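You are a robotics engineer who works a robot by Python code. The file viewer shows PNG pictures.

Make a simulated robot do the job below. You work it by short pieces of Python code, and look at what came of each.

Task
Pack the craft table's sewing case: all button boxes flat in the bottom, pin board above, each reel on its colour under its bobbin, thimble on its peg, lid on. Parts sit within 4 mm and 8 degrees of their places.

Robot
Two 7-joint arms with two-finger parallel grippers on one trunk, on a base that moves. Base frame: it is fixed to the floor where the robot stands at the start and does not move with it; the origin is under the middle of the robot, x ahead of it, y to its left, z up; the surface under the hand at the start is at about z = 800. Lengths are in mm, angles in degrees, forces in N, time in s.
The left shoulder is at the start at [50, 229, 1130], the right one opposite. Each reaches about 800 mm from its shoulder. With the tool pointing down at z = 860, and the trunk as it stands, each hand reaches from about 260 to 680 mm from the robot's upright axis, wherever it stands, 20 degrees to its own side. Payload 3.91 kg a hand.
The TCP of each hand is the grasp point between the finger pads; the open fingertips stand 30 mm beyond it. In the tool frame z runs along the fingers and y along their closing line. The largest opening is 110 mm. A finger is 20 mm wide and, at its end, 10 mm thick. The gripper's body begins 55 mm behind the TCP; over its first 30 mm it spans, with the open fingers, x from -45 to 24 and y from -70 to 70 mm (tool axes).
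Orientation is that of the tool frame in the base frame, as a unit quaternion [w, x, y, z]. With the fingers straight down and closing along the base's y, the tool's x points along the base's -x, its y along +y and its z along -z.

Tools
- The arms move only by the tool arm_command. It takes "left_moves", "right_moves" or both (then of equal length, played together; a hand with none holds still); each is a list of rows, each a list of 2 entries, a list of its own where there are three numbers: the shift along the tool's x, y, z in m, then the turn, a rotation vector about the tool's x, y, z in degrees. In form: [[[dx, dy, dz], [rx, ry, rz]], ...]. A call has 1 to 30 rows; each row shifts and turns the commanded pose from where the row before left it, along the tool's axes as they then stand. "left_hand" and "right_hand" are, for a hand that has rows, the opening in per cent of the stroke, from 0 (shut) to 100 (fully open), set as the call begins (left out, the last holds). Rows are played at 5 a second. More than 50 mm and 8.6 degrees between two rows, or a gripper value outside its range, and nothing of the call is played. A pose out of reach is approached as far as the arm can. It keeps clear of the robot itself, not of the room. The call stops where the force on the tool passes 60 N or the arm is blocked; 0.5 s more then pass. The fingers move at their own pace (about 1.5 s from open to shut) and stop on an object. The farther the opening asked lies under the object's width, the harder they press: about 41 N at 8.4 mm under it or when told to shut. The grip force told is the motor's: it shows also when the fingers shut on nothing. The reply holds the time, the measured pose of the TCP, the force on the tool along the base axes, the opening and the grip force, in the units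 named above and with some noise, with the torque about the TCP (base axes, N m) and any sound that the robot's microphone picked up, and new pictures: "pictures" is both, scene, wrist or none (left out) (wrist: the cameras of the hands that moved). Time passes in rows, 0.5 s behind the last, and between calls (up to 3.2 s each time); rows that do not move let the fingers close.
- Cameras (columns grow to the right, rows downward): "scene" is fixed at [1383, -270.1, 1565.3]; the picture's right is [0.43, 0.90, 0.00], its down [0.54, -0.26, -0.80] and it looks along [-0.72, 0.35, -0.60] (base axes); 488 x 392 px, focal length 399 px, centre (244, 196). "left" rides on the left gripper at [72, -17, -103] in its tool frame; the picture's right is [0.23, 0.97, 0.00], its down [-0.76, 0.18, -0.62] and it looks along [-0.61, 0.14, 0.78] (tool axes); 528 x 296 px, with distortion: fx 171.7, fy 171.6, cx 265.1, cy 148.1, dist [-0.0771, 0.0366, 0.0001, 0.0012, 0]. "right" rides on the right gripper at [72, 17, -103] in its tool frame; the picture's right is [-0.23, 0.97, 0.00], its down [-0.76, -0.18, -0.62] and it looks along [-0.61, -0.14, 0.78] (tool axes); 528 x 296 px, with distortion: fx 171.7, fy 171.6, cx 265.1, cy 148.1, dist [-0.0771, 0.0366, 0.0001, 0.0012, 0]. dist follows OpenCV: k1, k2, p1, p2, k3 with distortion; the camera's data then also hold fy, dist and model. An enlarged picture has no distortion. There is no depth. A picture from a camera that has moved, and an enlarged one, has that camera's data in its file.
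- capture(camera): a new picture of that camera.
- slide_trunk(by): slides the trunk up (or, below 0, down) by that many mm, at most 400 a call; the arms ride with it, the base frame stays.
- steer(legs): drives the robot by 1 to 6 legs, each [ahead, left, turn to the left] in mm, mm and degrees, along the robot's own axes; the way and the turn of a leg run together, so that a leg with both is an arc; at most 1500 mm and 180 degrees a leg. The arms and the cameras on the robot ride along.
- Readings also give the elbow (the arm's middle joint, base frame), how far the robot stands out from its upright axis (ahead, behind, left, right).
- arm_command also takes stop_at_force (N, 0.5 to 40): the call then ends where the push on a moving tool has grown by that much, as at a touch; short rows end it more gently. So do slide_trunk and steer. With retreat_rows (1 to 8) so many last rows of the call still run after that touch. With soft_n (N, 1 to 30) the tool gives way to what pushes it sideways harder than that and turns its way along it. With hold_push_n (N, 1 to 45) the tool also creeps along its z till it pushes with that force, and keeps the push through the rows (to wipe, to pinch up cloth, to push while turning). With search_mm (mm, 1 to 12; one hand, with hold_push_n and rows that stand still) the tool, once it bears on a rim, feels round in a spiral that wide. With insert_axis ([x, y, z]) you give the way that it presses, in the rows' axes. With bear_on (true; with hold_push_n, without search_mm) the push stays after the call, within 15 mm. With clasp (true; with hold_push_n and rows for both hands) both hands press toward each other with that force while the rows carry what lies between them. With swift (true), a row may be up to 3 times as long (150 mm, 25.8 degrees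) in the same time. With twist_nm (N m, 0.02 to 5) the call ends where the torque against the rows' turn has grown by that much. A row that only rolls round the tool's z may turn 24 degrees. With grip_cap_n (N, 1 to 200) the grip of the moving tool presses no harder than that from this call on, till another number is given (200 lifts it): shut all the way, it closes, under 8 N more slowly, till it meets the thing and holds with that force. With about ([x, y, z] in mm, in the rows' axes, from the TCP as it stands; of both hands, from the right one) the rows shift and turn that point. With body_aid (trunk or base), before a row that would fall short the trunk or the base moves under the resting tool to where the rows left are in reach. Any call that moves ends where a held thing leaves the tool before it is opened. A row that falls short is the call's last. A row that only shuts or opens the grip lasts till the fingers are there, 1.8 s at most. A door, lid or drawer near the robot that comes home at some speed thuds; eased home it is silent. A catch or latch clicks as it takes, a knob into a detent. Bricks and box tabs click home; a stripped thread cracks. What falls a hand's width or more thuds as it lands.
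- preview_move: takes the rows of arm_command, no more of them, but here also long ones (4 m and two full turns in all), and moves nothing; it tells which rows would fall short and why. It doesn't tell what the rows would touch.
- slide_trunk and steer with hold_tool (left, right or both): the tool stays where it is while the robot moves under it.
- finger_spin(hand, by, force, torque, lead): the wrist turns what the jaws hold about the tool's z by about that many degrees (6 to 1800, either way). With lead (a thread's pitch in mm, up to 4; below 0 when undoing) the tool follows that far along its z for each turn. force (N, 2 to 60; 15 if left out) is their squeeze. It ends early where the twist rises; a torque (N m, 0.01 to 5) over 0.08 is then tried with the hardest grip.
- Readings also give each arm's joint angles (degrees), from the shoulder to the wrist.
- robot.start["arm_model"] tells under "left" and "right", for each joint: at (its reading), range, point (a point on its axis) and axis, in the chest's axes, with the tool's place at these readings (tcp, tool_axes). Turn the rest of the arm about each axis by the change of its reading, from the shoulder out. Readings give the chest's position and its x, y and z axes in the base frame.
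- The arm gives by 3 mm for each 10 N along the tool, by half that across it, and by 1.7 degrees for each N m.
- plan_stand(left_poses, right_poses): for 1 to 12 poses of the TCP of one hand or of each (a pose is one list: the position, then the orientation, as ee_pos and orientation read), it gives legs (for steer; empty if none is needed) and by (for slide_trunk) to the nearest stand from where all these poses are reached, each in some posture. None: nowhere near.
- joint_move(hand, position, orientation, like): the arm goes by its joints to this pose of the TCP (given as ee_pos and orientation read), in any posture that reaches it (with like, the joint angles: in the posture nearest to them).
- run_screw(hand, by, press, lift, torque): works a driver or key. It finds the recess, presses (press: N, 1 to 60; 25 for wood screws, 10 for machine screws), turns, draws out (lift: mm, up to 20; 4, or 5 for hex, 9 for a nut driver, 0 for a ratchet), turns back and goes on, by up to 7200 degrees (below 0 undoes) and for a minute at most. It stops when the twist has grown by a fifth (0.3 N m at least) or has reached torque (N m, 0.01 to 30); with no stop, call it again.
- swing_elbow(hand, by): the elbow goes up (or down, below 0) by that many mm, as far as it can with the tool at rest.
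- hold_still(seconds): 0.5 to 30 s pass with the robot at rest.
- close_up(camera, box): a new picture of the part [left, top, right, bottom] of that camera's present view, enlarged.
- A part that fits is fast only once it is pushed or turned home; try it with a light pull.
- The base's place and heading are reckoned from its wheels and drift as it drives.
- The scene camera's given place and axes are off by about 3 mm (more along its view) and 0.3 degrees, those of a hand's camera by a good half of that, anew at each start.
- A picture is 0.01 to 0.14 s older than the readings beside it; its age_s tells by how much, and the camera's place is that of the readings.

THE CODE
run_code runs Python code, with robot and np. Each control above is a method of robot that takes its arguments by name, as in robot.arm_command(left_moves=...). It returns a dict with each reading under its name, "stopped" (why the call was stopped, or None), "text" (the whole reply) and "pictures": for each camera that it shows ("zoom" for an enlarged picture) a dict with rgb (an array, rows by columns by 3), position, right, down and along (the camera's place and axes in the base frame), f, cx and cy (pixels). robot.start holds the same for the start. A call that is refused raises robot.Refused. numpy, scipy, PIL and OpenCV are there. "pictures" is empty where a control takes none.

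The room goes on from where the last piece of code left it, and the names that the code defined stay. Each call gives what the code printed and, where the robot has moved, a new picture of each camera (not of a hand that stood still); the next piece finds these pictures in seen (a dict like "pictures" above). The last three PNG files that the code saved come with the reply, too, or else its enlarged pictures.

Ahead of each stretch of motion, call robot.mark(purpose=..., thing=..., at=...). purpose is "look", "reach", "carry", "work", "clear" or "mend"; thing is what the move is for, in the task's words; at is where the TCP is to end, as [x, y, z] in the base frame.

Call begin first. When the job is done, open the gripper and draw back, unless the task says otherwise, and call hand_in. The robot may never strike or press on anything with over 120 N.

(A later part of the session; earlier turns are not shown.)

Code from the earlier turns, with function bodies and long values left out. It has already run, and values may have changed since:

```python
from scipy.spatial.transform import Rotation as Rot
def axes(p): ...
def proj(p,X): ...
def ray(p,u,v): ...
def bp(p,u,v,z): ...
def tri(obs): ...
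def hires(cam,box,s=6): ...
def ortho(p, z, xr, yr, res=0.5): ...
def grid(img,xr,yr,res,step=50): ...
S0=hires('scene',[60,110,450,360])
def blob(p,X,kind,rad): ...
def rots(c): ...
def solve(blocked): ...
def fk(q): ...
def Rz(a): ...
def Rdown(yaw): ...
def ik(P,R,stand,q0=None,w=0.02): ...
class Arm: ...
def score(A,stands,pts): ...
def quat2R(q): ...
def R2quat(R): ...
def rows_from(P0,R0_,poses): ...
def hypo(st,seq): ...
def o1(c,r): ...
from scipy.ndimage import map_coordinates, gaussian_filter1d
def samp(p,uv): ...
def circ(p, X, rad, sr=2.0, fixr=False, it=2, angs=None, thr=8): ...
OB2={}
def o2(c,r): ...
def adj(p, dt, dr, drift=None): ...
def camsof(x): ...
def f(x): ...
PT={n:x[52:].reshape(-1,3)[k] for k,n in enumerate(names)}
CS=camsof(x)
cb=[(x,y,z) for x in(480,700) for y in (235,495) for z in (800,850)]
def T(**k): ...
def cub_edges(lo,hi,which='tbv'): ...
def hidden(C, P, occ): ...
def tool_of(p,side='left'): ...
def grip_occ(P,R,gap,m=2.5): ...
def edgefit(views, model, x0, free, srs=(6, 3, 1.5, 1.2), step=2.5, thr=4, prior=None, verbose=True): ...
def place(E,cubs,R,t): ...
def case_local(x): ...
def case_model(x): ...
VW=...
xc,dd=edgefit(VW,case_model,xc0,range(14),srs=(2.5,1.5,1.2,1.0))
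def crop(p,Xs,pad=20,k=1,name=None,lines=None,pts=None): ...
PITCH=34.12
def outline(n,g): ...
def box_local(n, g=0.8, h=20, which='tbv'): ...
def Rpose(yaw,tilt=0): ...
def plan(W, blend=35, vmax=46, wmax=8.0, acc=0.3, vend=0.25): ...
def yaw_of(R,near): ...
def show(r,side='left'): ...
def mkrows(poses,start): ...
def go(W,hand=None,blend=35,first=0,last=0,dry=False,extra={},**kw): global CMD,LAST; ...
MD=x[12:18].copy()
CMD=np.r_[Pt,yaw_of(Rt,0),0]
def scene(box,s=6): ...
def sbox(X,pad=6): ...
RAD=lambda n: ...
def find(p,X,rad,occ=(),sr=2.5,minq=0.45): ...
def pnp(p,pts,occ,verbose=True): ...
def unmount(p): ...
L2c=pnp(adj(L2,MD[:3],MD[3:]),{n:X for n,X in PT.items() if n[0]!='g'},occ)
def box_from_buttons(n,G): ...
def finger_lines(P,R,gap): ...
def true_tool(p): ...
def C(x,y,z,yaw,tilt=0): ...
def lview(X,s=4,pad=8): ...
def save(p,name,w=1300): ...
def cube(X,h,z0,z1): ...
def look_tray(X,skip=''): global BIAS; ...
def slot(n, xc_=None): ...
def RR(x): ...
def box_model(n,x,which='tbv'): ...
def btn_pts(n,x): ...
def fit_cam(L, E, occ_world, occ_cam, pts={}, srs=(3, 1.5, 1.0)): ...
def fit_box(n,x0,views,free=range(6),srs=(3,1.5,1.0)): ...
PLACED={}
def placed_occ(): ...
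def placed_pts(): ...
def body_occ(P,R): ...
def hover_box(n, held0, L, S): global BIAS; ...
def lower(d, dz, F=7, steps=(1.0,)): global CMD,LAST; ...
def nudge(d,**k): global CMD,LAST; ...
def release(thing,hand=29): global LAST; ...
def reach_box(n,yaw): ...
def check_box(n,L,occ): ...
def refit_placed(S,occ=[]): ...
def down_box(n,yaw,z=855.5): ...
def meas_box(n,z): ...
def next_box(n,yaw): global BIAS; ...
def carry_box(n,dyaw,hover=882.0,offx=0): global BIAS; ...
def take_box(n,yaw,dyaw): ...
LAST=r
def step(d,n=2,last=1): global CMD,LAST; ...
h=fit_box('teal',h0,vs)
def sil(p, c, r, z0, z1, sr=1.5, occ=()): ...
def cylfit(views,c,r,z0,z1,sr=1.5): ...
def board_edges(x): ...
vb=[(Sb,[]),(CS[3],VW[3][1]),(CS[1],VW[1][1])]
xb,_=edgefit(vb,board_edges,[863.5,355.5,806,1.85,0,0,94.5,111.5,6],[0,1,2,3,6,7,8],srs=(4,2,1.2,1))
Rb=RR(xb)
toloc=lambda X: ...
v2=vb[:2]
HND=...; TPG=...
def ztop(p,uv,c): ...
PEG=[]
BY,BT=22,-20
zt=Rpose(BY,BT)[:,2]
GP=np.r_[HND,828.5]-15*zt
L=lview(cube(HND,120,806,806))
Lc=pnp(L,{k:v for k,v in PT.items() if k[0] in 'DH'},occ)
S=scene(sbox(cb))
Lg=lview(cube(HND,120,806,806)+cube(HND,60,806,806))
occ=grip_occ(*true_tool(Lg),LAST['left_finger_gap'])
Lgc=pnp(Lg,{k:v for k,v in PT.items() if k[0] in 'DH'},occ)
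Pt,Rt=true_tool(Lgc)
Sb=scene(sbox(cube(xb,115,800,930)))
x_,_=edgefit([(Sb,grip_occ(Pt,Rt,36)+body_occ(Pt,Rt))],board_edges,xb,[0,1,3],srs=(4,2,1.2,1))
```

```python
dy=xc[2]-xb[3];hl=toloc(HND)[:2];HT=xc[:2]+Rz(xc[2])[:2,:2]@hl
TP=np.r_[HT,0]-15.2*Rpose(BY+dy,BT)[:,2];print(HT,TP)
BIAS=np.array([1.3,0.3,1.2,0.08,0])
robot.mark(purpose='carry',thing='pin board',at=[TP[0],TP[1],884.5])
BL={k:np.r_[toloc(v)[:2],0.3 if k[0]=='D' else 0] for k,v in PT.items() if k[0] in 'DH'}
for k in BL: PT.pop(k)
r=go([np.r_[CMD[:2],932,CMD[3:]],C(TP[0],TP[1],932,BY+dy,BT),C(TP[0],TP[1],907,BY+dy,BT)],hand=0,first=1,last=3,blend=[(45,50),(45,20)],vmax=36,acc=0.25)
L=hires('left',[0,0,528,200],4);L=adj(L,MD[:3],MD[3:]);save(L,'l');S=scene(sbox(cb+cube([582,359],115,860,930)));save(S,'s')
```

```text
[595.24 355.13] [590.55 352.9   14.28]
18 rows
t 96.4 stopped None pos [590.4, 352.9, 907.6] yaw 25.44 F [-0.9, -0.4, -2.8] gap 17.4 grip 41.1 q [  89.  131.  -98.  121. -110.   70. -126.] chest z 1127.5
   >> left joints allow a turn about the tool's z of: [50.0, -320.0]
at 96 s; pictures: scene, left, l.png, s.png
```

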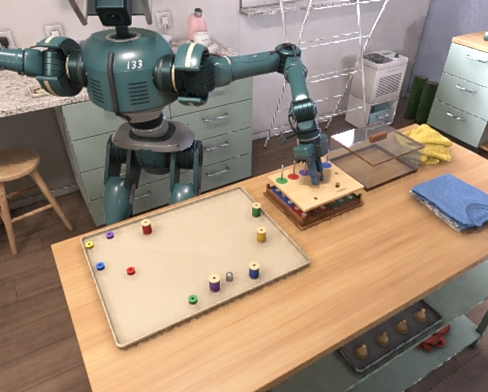

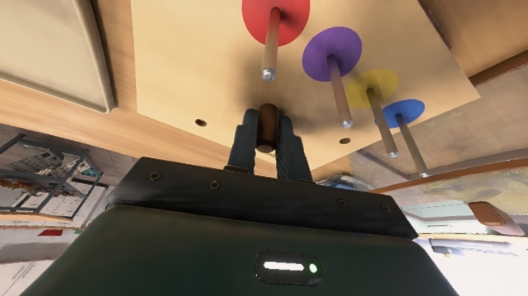

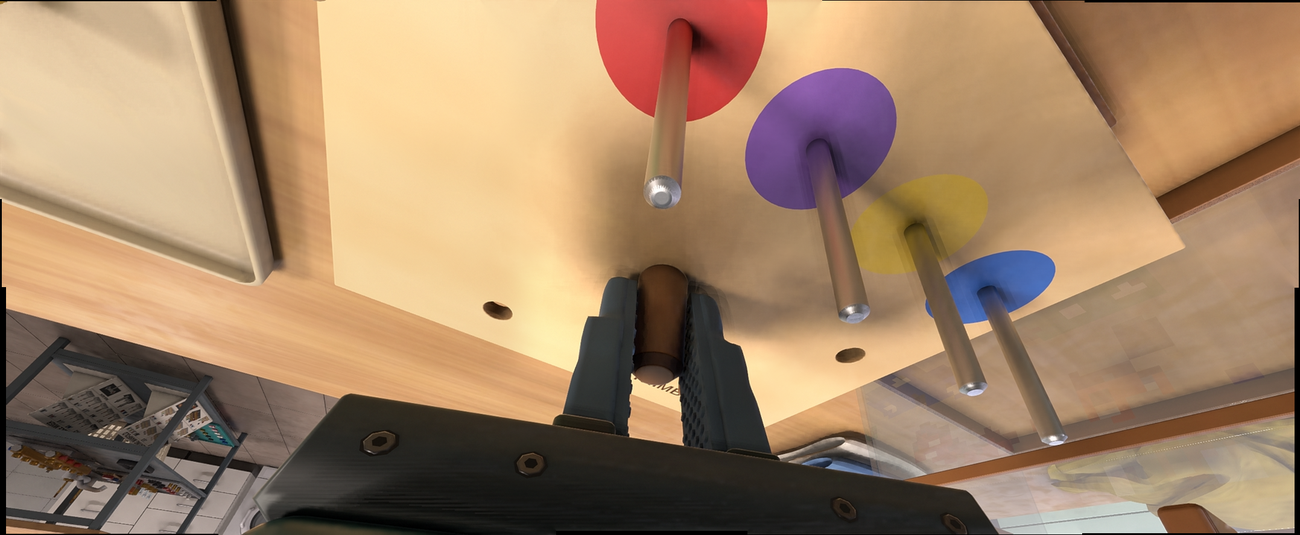

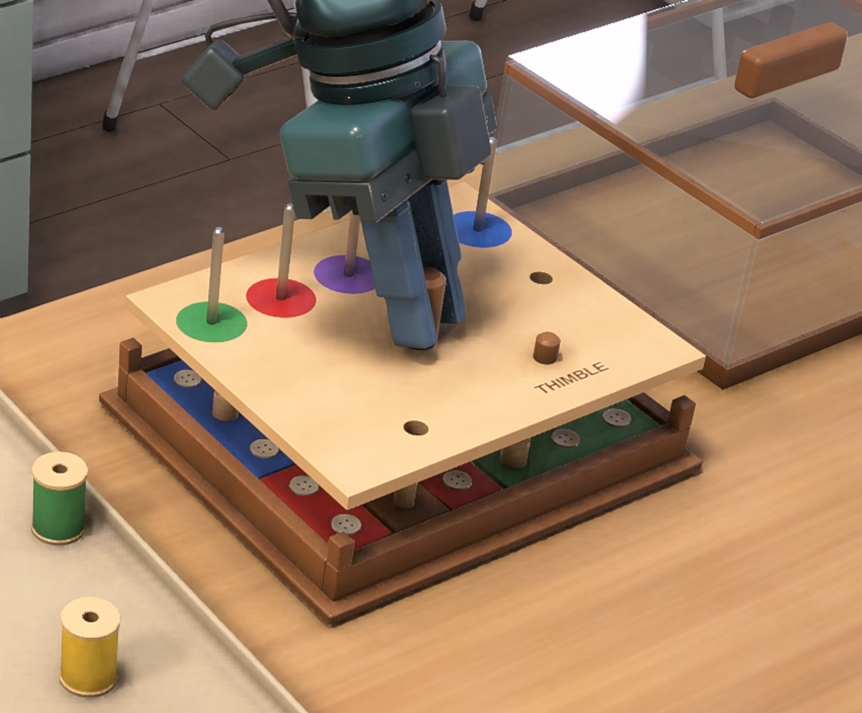

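```python
BD=xb[6:9].copy();TPL=toloc(TPG)[:2]
def board_pts(x): return {k:RR(x)@v+x[:3] for k,v in BL.items()}
def board_model(x):
    a,b,t=BD;cubs=[((-a,-b,-t),(a,b,0)),((*(hl-10),-1),(*(hl+10),38))]
    return place(cub_edges((-a,-b,-t),(a,b,0),'tv'),cubs,RR(x),np.array(x[:3]))
def fit_board(x0,views,free=range(6),tiltp=None,srs=(4,2,1.0)):
    x=np.array(x0,float)
    for it in range(2):
        B=board_pts(x);own=board_model(x)[1][1:]
        ob=[(p,k,find(p,X,RAD(k),list(oc)+own,3.5 if it==0 else 1.2)) for p,oc in views for k,X in B.items()];ob=[o for o in ob if o[2] is not None]
        def pr(x):
            B=board_pts(x);res=[x[4:6]*0.3 if tiltp is None else (x[4:6]-tiltp)*10,(x[:3]-x0[:3])*0.01]
            for p,k,u in ob: res+=[(proj(p,B[k])-u)*((B[k]-p['position'])@p['along'])/p['f']]*15
            return np.concatenate(res)
        x,_=edgefit(views,board_model,x,list(free),srs=srs if it==0 else (1.0,),prior=pr,verbose=it==1)
    print('   board',x,[o[1] for o in ob],'err',np.abs(pr(x)[5:]).max().round(2) if ob else None);return x
def peg_xy(xc_): return [xc_[:2]+Rz(xc_[2])[:2,:2]@((np.array(ij)-[2,2.5])*PITCH) for ij in[(4,1),(2,5)]]
def meas_board(z,L,S):
    Pt,Rt=true_tool(L);og=grip_occ(Pt,Rt,LAST['left_finger_gap']);x0=np.array([xc[0],xc[1],z,xc[2],0,0])
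    xs,_=edgefit([(S,og+body_occ(Pt,Rt)+[(R,t,np.array(lo)-2,np.array(hi)+2) for R,t,lo,hi in board_model(x0)[1]]+placed_occ())],case_model,xc,[0,1,2],srs=(3,1.5,1.0));print('case shift',xs[:3]-xc[:3])
    xl=fit_board(x0,[(L,og)]);print('  tool(read)',Pt,Pt-CMD[:3])
    vs=[(S,og+body_occ(Pt,Rt))]
    x1=fit_board(x0,vs);x2=fit_board(x1,vs,tiltp=xl[4:6])
    for x_ in(x1,x2,xl):
        B=board_pts(x_);print('  peg - hole',peg_xy(xs)[0]-B['H1'][:2],peg_xy(xs)[1]-B['H2'][:2],'z',B['H1'][2].round(2),B['H2'][2].round(2),'dyaw %.2f'%(xs[2]-x_[3]))
    return x2,xs
xB,xs=meas_board(870.2,L,S)
crop(S,cb+cube([582,359],115,860,900),0,None,'s',lines=board_model(xB)[0],pts=[np.r_[p,858] for p in peg_xy(xc)])
```

```text
n [600] med|r| [0.13]
case shift [-0.09 -0.   -0.  ]
  n [182] med|r| [0.04]
   board [582.08 359.94 870.81   5.17   0.01   0.1 ] ['Dred', 'Dpurple', 'Dyellow', 'Dblue', 'H1', 'H2'] err 0.1
  tool(read) [590.02 353.33 907.82] [0.78 0.74 2.02]
  n [272] med|r| [0.03]
   board [582.35 360.24 869.68   5.22   0.04   0.16] ['Dgreen', 'Dred', 'Dpurple', 'Dblue', 'H1', 'H2'] err 0.15
  n [272] med|r| [0.03]
   board [582.43 360.18 869.74   5.22   0.03   0.16] ['Dgreen', 'Dred', 'Dpurple', 'Dblue', 'H1', 'H2'] err 0.15
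  peg - hole [ 0.2  -1.09] [ 0.22 -1.12] z 869.44 869.75 dyaw 0.02
  peg - hole [ 0.13 -1.04] [ 0.15 -1.06] z 869.52 869.81 dyaw 0.02
  peg - hole [ 0.51 -0.73] [ 0.41 -0.83] z 870.68 870.84 dyaw 0.07
at 96 s; pictures: s.png
```

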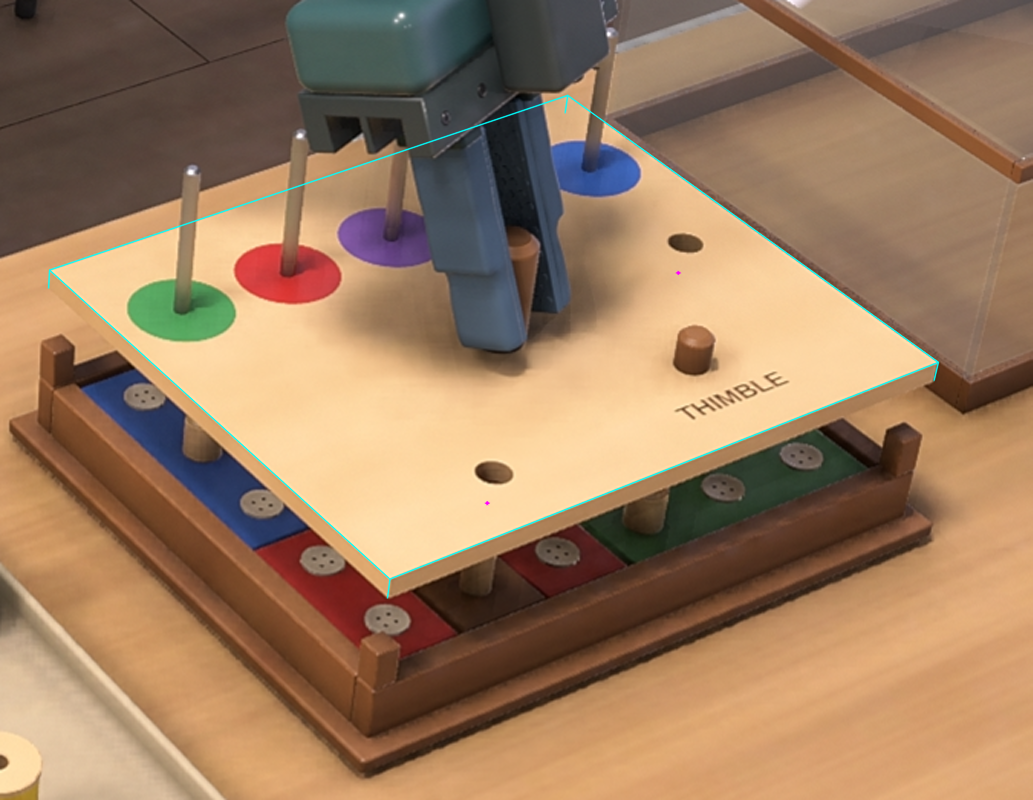

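```python
step([0.1,-0.8,-3.0,0,0])
def lfull(s=4): return adj(hires('left',[0,0,528,200],s),MD[:3],MD[3:])
L=lfull();S=scene(sbox(cb+cube([582,359],115,860,930)))
xB,xs=meas_board(866.8,L,S);save(S,'s',600)
```

```text
t 97.1 stopped None pos [591.4, 351.3, 904.6] yaw 25.44 F [-0.4, 0.1, -2.6] gap 17.4 grip 40.9 q [  89.  131.  -98.  121. -110.   69. -126.] chest z 1127.4
   >> left joints allow a turn about the tool's z of: [50.0, -320.0]
[88.6, 130.6, -98.5, 121.3, -110.5, 69.0, -125.8]
  n [595] med|r| [0.14]
case shift [-0.16 -0.    0.01]
  n [182] med|r| [0.05]
   board [582.46 357.54 866.35   5.17   0.01   0.21] ['Dred', 'Dpurple', 'Dyellow', 'Dblue', 'H1', 'H2'] err 0.1
  tool(read) [590.48 350.93 903.35] [ 1.13 -0.86  0.55]
  n [269] med|r| [0.02]
   board [583.27 358.76 866.95   5.21   0.03   0.13] ['Dgreen', 'Dred', 'Dpurple', 'Dblue', 'H1', 'H2'] err 0.15
  n [269] med|r| [0.02]
   board [583.3  358.74 866.98   5.22   0.03   0.14] ['Dgreen', 'Dred', 'Dpurple', 'Dblue', 'H1', 'H2'] err 0.15
  peg - hole [-0.77  0.4 ] [-0.79  0.35] z 866.76 867.02 dyaw 0.04
  peg - hole [-0.8   0.42] [-0.82  0.37] z 866.78 867.04 dyaw 0.04
  peg - hole [0.08 1.69] [-0.05  1.56] z 866.08 866.39 dyaw 0.09
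at 97 s; pictures: scene, left, s.png
```

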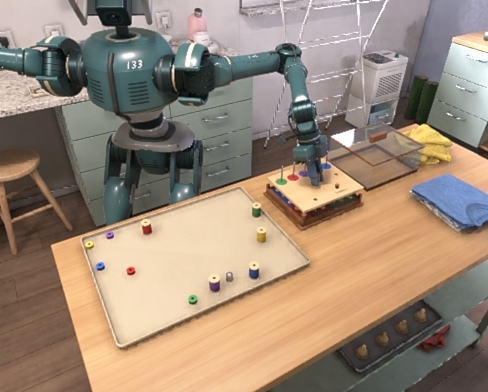

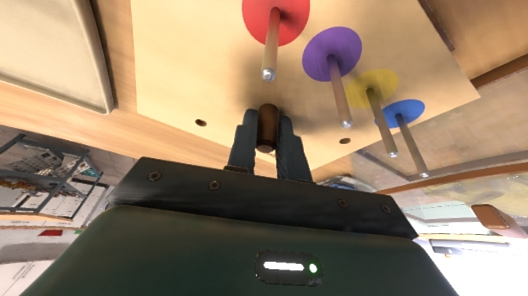

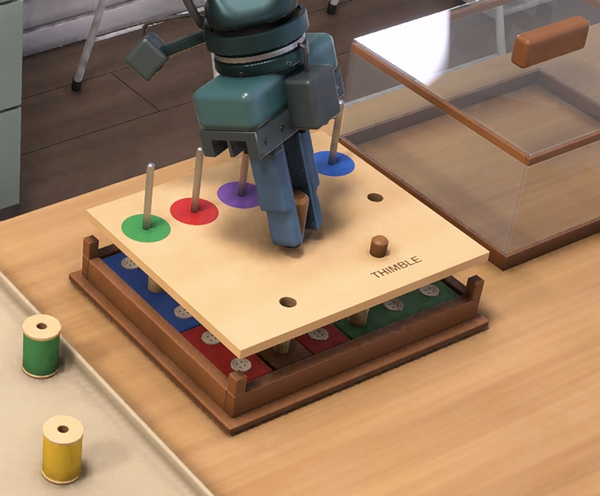

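```python
def lower2(d,zs,F=6,**k):
    global CMD,LAST
    p=CMD+[d[0],d[1],0,d[2],0];poses=[p-[0,0,z,0,0] for z in zs];c0=CMD.copy();p0=np.array(LAST['left_ee_pos'])
    r=robot.arm_command(left_moves=mkrows(poses,CMD),stop_at_force=F,**k);LAST=r;CMD=poses[-1].copy()
    if r['stopped']: CMD[2]=c0[2]+r['left_ee_pos'][2]-p0[2]
    show(r);return r
r=lower2([-0.65,0.4,0],[0.4,1.6,3,4.8,8,12,16,18.5,20,20.6])
L=lfull();S=scene(sbox(cb+cube([582,359],115,860,930)))
xB,xs=meas_board(847.5,L,S);save(S,'s')
```

```text
t 99.3 stopped None pos [590.2, 350.3, 886.5] yaw 25.33 F [-0.7, 0.0, 1.8] gap 17.4 grip 41.0 q [  88.  130. -102.  121. -113.   66. -124.] chest z 1128.0
   >> left joints allow a turn about the tool's z of: [50.0, -320.0]
  n [518] med|r| [0.18]
case shift [-0.31 -0.01  0.01]
  n [181] med|r| [0.03]
   board [582.62 359.1  851.03   5.19   0.11  -0.11] ['Dred', 'Dpurple', 'Dyellow', 'Dblue', 'H1', 'H2'] err 0.13
  tool(read) [590.4  352.4  888.02] [1.71 0.21 5.82]
  n [270] med|r| [0.03]
   board [582.19 358.16 849.06   5.26   0.04   0.  ] ['Dgreen', 'Dred', 'Dpurple', 'Dblue', 'H1', 'H2'] err 0.36
  n [270] med|r| [0.03]
   board [582.18 358.16 849.06   5.26   0.04   0.  ] ['Dgreen', 'Dred', 'Dpurple', 'Dblue', 'H1', 'H2'] err 0.37
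  peg - hole [0.13 0.95] [0.19 0.95] z 849.03 849.12 dyaw 0.00
  peg - hole [0.14 0.95] [0.2  0.94] z 849.02 849.12 dyaw 0.00
  peg - hole [-0.24  0.1 ] [-0.35 -0.  ] z 851.08 851.18 dyaw 0.08
at 99 s; pictures: scene, left, s.png
```

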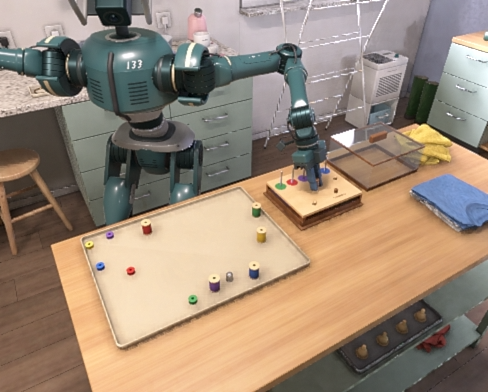

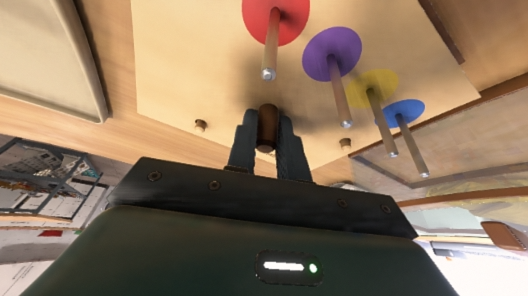

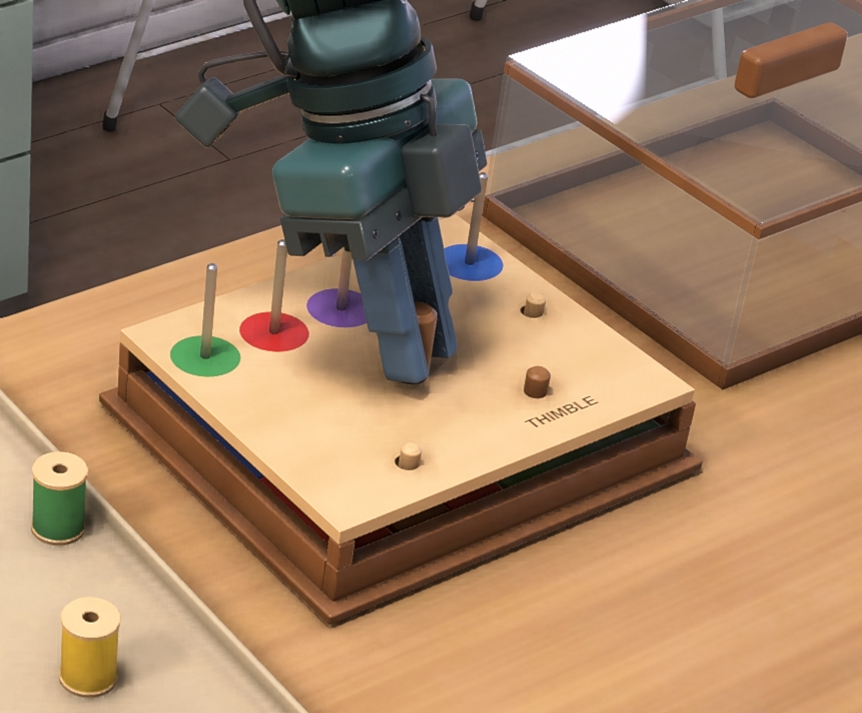

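```python
lb=[(x,y,z) for x in(400,650) for y in (510,790) for z in (798,935)]
SL=scene(sbox(lb));print(crop(SL,lb,0,1.9,'a')[1]);print(crop(CS[2],lb,0,1.3,'b')[1])
```

```text
(np.int64(77), np.int64(82), 1.9)
(np.int64(1969), np.int64(292), 1.3)
at 99 s; pictures: a.png, b.png
```

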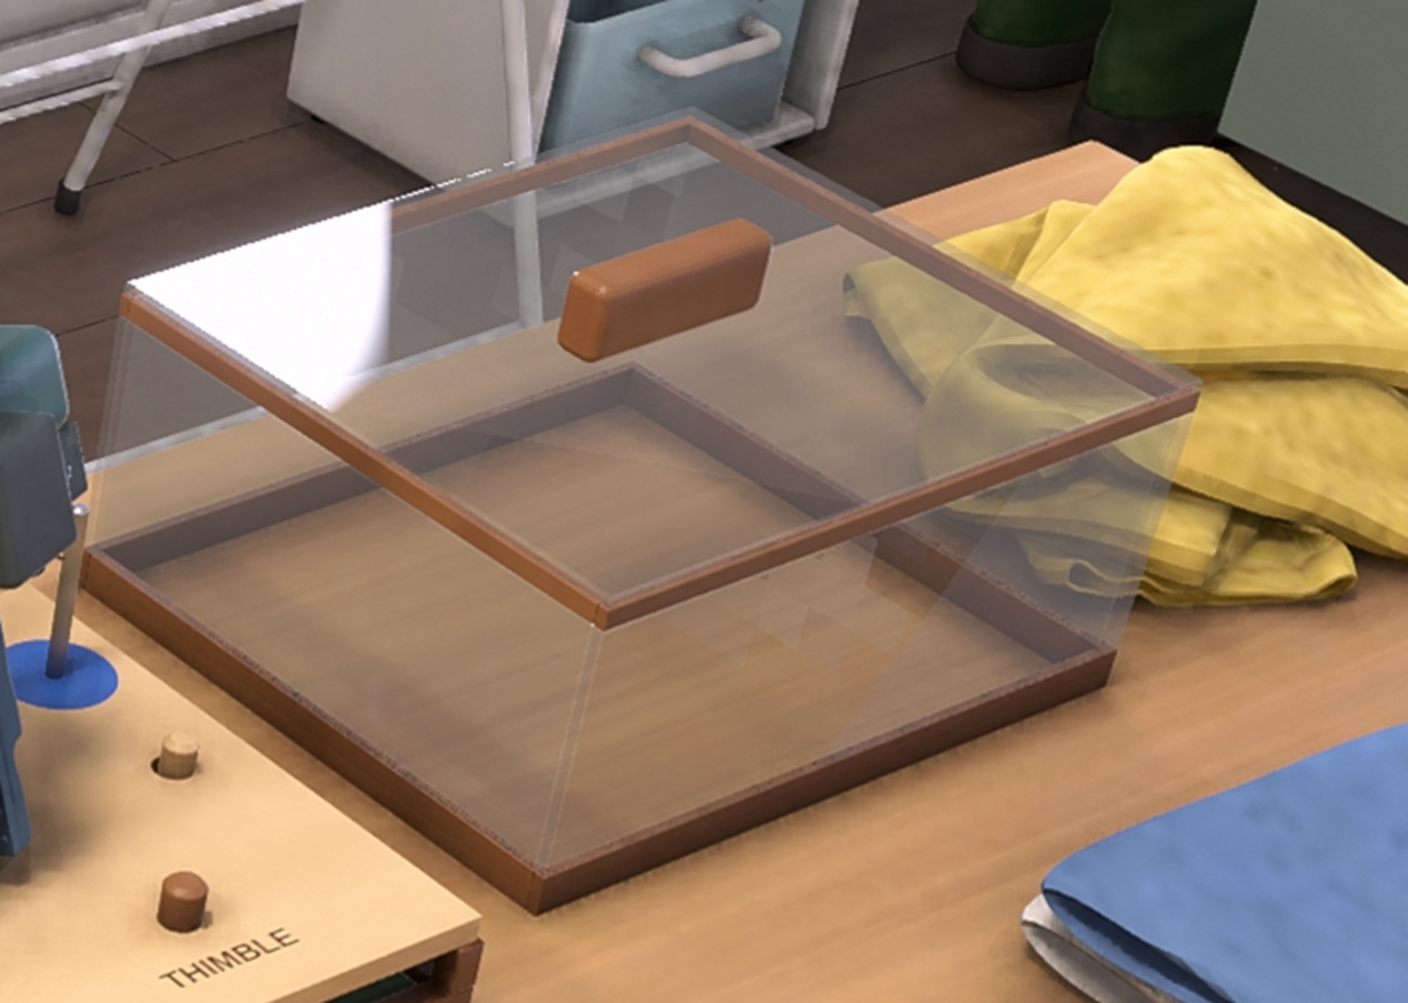

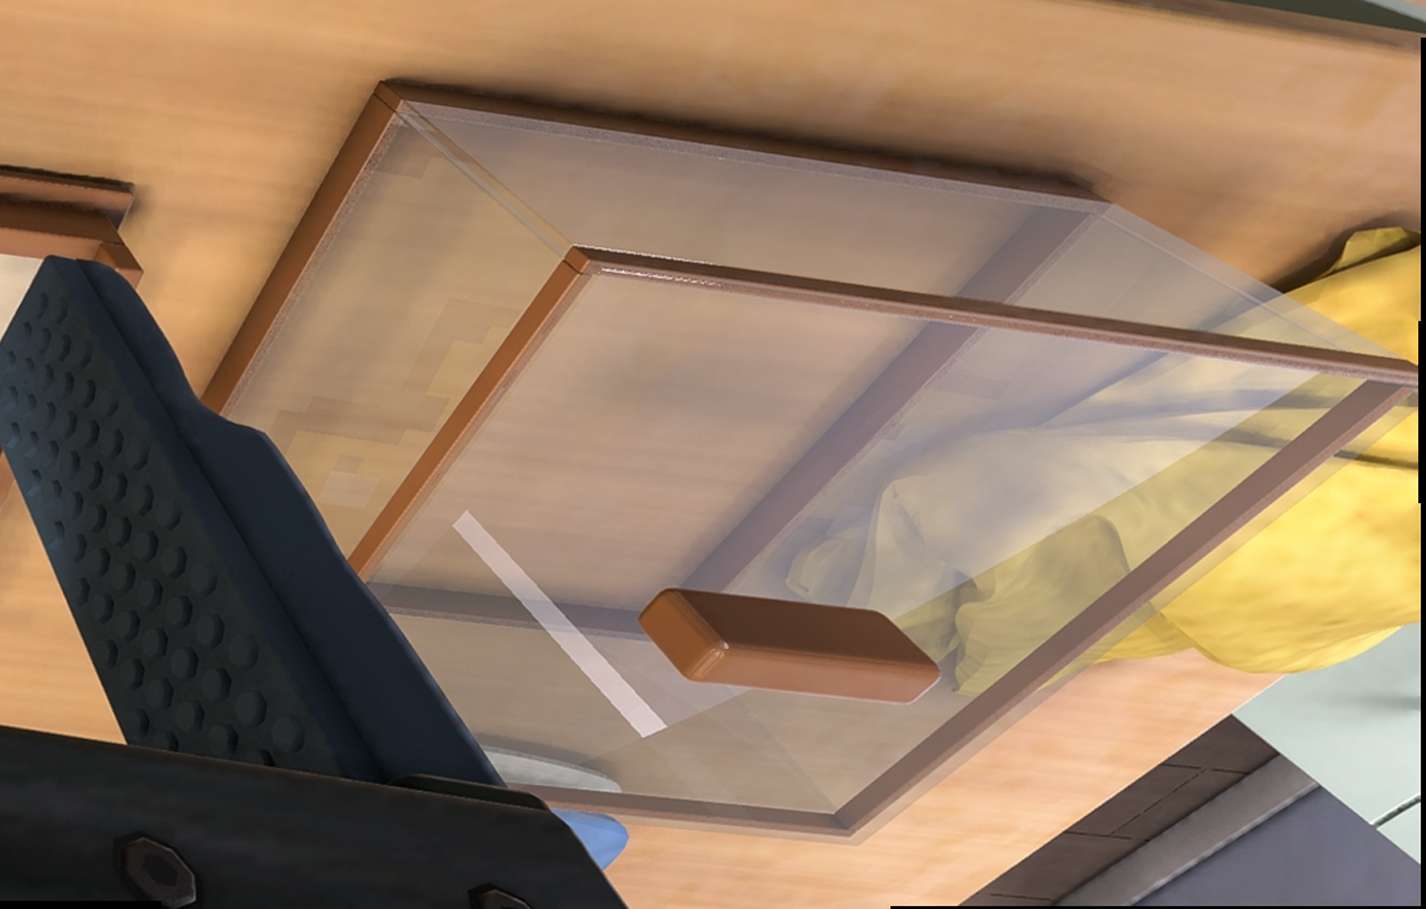

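```python
sa=lambda u,v:(SL,77+u/1.9,82+v/1.9); lb_=lambda u,v:(CS[2],1969+u/1.3,292+v/1.3)
print('NL bottom',tri([sa(80,585),lb_(383,79)]),'NL frame top',tri([sa(84,552),lb_(401,98)]),'NL top frame top',tri([sa(123,295),lb_(590,261)]),'FR top',tri([sa(1202,391),lb_(853,832)]),'handle',tri([sa(577,273),lb_(724,646)]),sep='\n')
for uv in[(537,914),(1108,685),(80,585)]: print(bp(*sa(*uv),798))
def lid_local(x):
    a,b,w,h1,h2,h3,hx,hy,hz0,hz1=x[6:16];E=[];cubs=[]
    for z0,z1 in[(0,h1),(h2,h3)]:
        E+=cub_edges((-a,-b,z0),(a,b,z1),'tb')+cub_edges((-a+w,-b+w,z0),(a-w,b-w,z1),'tb')
        cubs+=[((-a,-b,z0),(-a+w,b,z1)),((a-w,-b,z0),(a,b,z1)),((-a,-b,z0),(a,-b+w,z1)),((-a,b-w,z0),(a,b,z1))]
    E+=cub_edges((-hx,-hy,hz0),(hx,hy,hz1));cubs.append(((-hx,-hy,hz0),(hx,hy,hz1)))
    return E,cubs
def lid_model(x): return place(*lid_local(x),RR(x),np.array(x[:3]))
```

```text
NL bottom
(array([421.09, 525.64, 797.5 ]), [np.float64(0.13205216459087774), np.float64(0.13205216459080577)])
NL frame top
(array([421.56, 524.86, 810.18]), [np.float64(0.08446029519409881), np.float64(0.0844602951938581)])
NL top frame top
(array([421.75, 524.53, 901.1 ]), [np.float64(0.14431465769541274), np.float64(0.14431465769536286)])
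FR top
(array([598.51, 777.91, 899.93]), [np.float64(0.36151063151398516), np.float64(0.3615106315141362)])
handle
(array([506.96, 617.78, 929.24]), [np.float64(0.47095418115045534), np.float64(0.47095418115054316)])
[619.85 544.24 798.  ]
[599.  777.8 798. ]
[421.63 525.32 798.  ]
at 99 s; pictures: none, as the robot has not moved
```

```python
Pt,Rt=true_tool(L);ol=grip_occ(Pt,Rt,17)+body_occ(Pt,Rt)+board_model(xB)[1]
xl0=[510.2,651.5,798,5.3,0,0,99.8,117,3,12,95,103,7,35,106,132]
xl,_=edgefit([(SL,ol),(CS[0],[]),(CS[2],VW[2][1])],lid_model,xl0,[0,1,3]+list(range(6,16)),srs=(2.5,1.5,1.0,0.8),thr=3);print(xl)
crop(SL,lb,0,1.9,'a',lines=lid_model(xl)[0]);crop(CS[2],lb,0,1.3,'b',lines=lid_model(xl)[0])
print('case outer',xc[3]+xc[7],xc[4]+xc[7],'board',BD)
```

```text
n [1916, 1973, 1347] med|r| [0.1, 0.1, 0.13]
[510.48 650.16 798.     5.25   0.     0.   100.21 117.24   3.57  13.6   96.56 103.01   6.88  33.65 108.89 131.85]
case outer 94.63568037091011 111.66270267999042 board [ 93.9  111.07   7.45]
at 99 s; pictures: a.png, b.png
```

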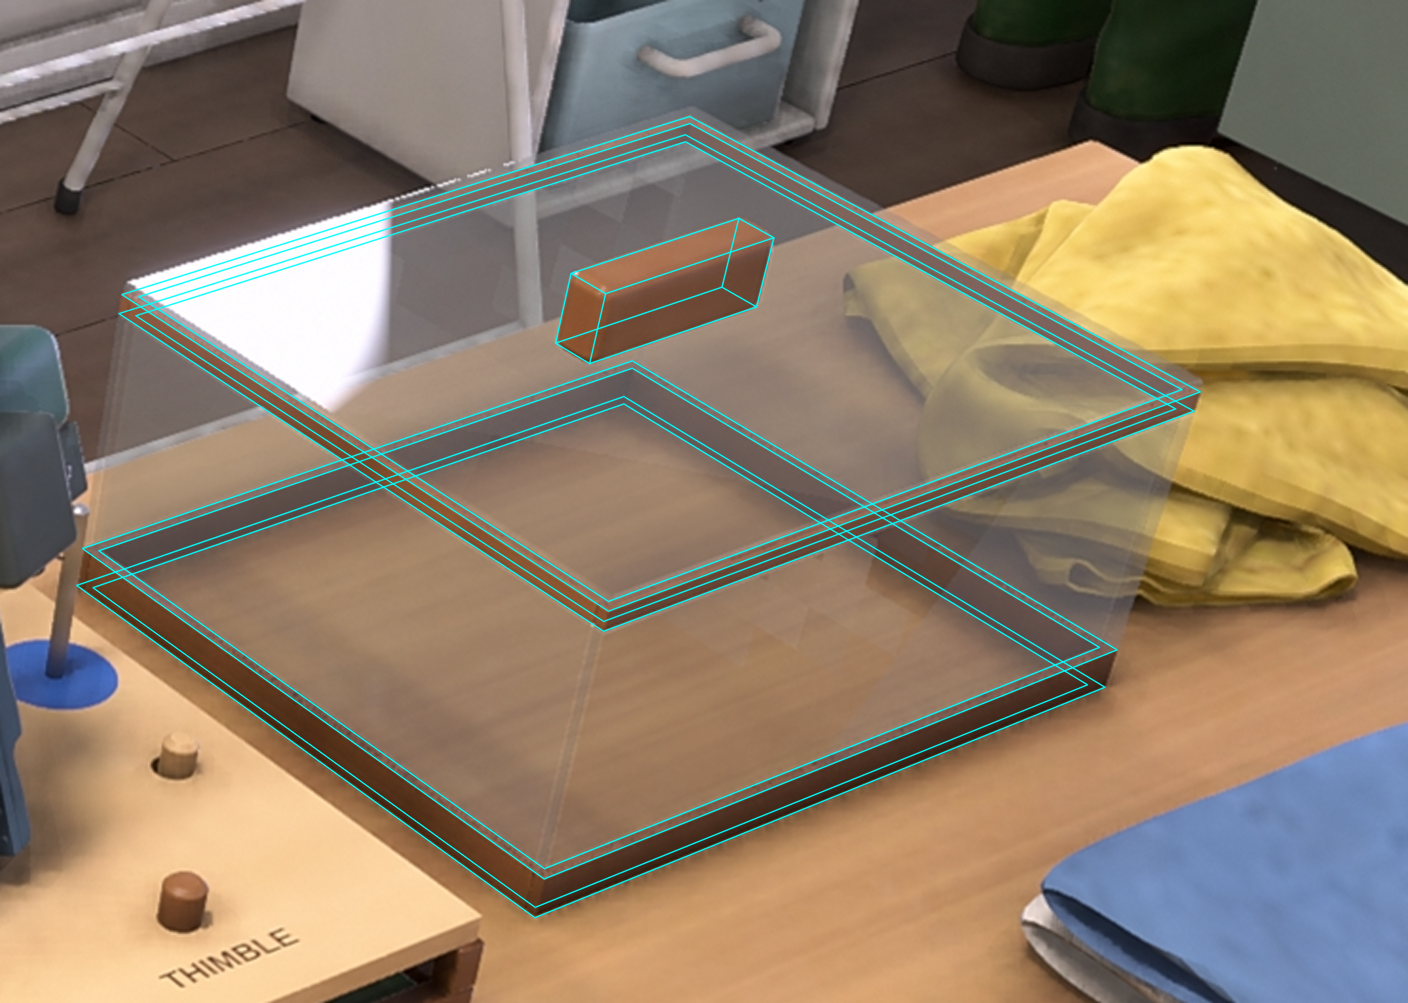

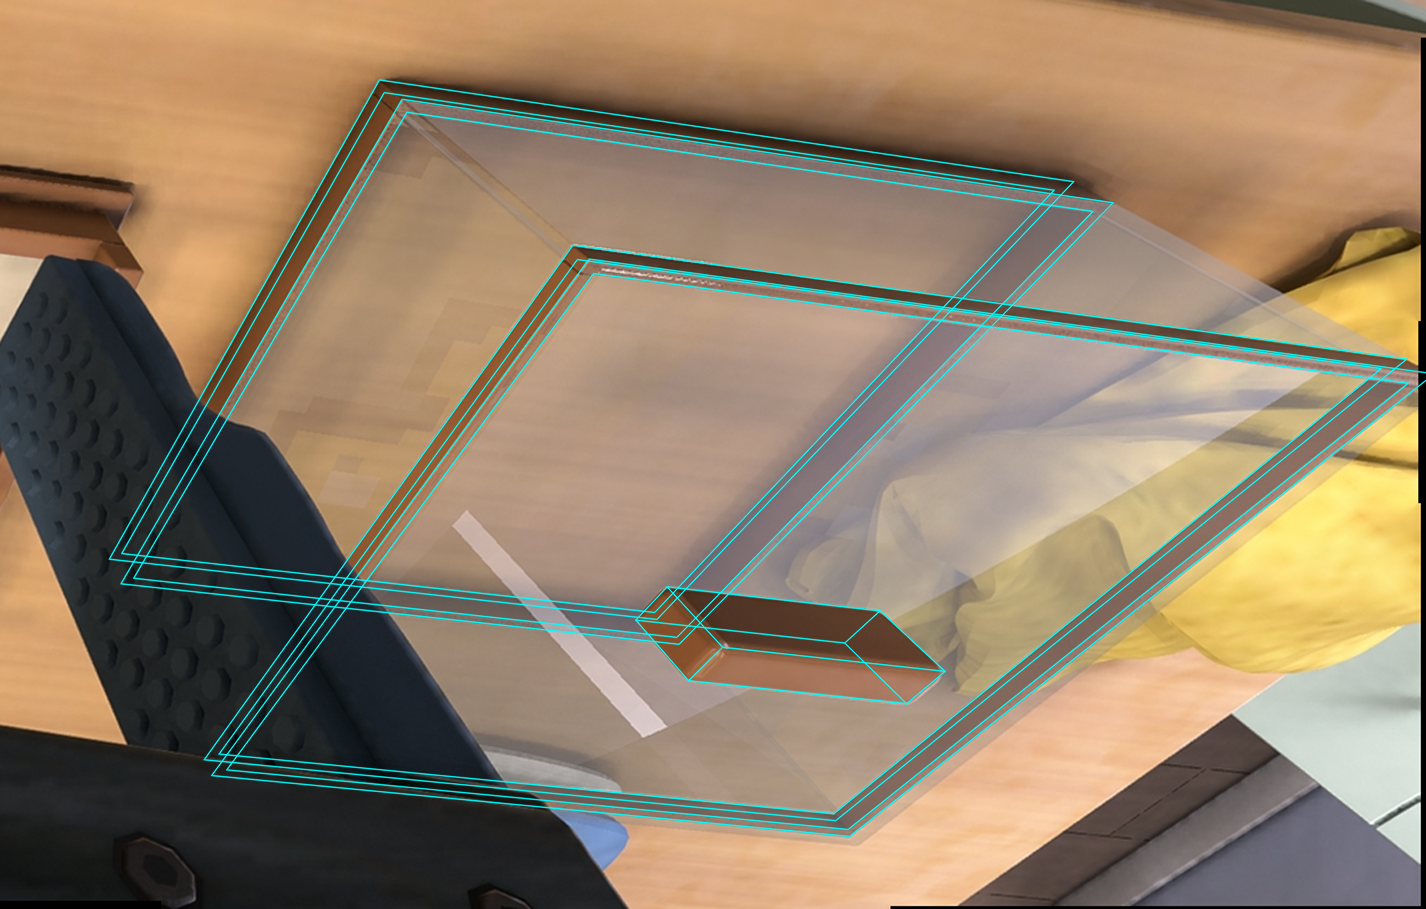

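```python
PT['Rblue']=bp(CS[0],*OB2['Rblue'][0][1],840.7);print(PT['Rblue'])
for z in[812,816,820]:
    pass
xr=(440,860);yr=(-340,220)
ims=[ortho(CS[i],816,xr,yr,0.8) for i in(0,3)]
im=np.stack([ims[0].mean(2),ims[1].mean(2),ims[1].mean(2)],-1).astype(np.uint8)
grid(im,xr,yr,0.8).resize((1400,1050)).save('a.png')
th=[770,-5,815];crop(CS[0],cube(th,22,803,830),0,7,'b');crop(CS[4],cube(th,22,803,830),0,7,'c')
for n in ['Rred','Rpurple','Byellow','Bred']:
    print(n,[np.round(c[1:],2).tolist() for c in [circ(p,PT[n],3.5,1.2) for p in(CS[0],CS[3],L2c)] if c])
```

```text
[788.22  53.79 840.7 ]
Rred [[3.49, 0.11, 1.0], [3.55, 0.04, 1.0], [3.58, 0.02, 0.79]]
Rpurple [[3.49, 0.09, 0.93], [3.51, 0.07, 1.0]]
Byellow [[3.26, 0.11, 0.94], [3.35, 0.05, 1.0]]
Bred [[3.26, 0.1, 1.0], [3.44, 0.08, 1.0], [3.53, 0.01, 0.19]]
at 99 s; pictures: a.png, b.png, c.png
```

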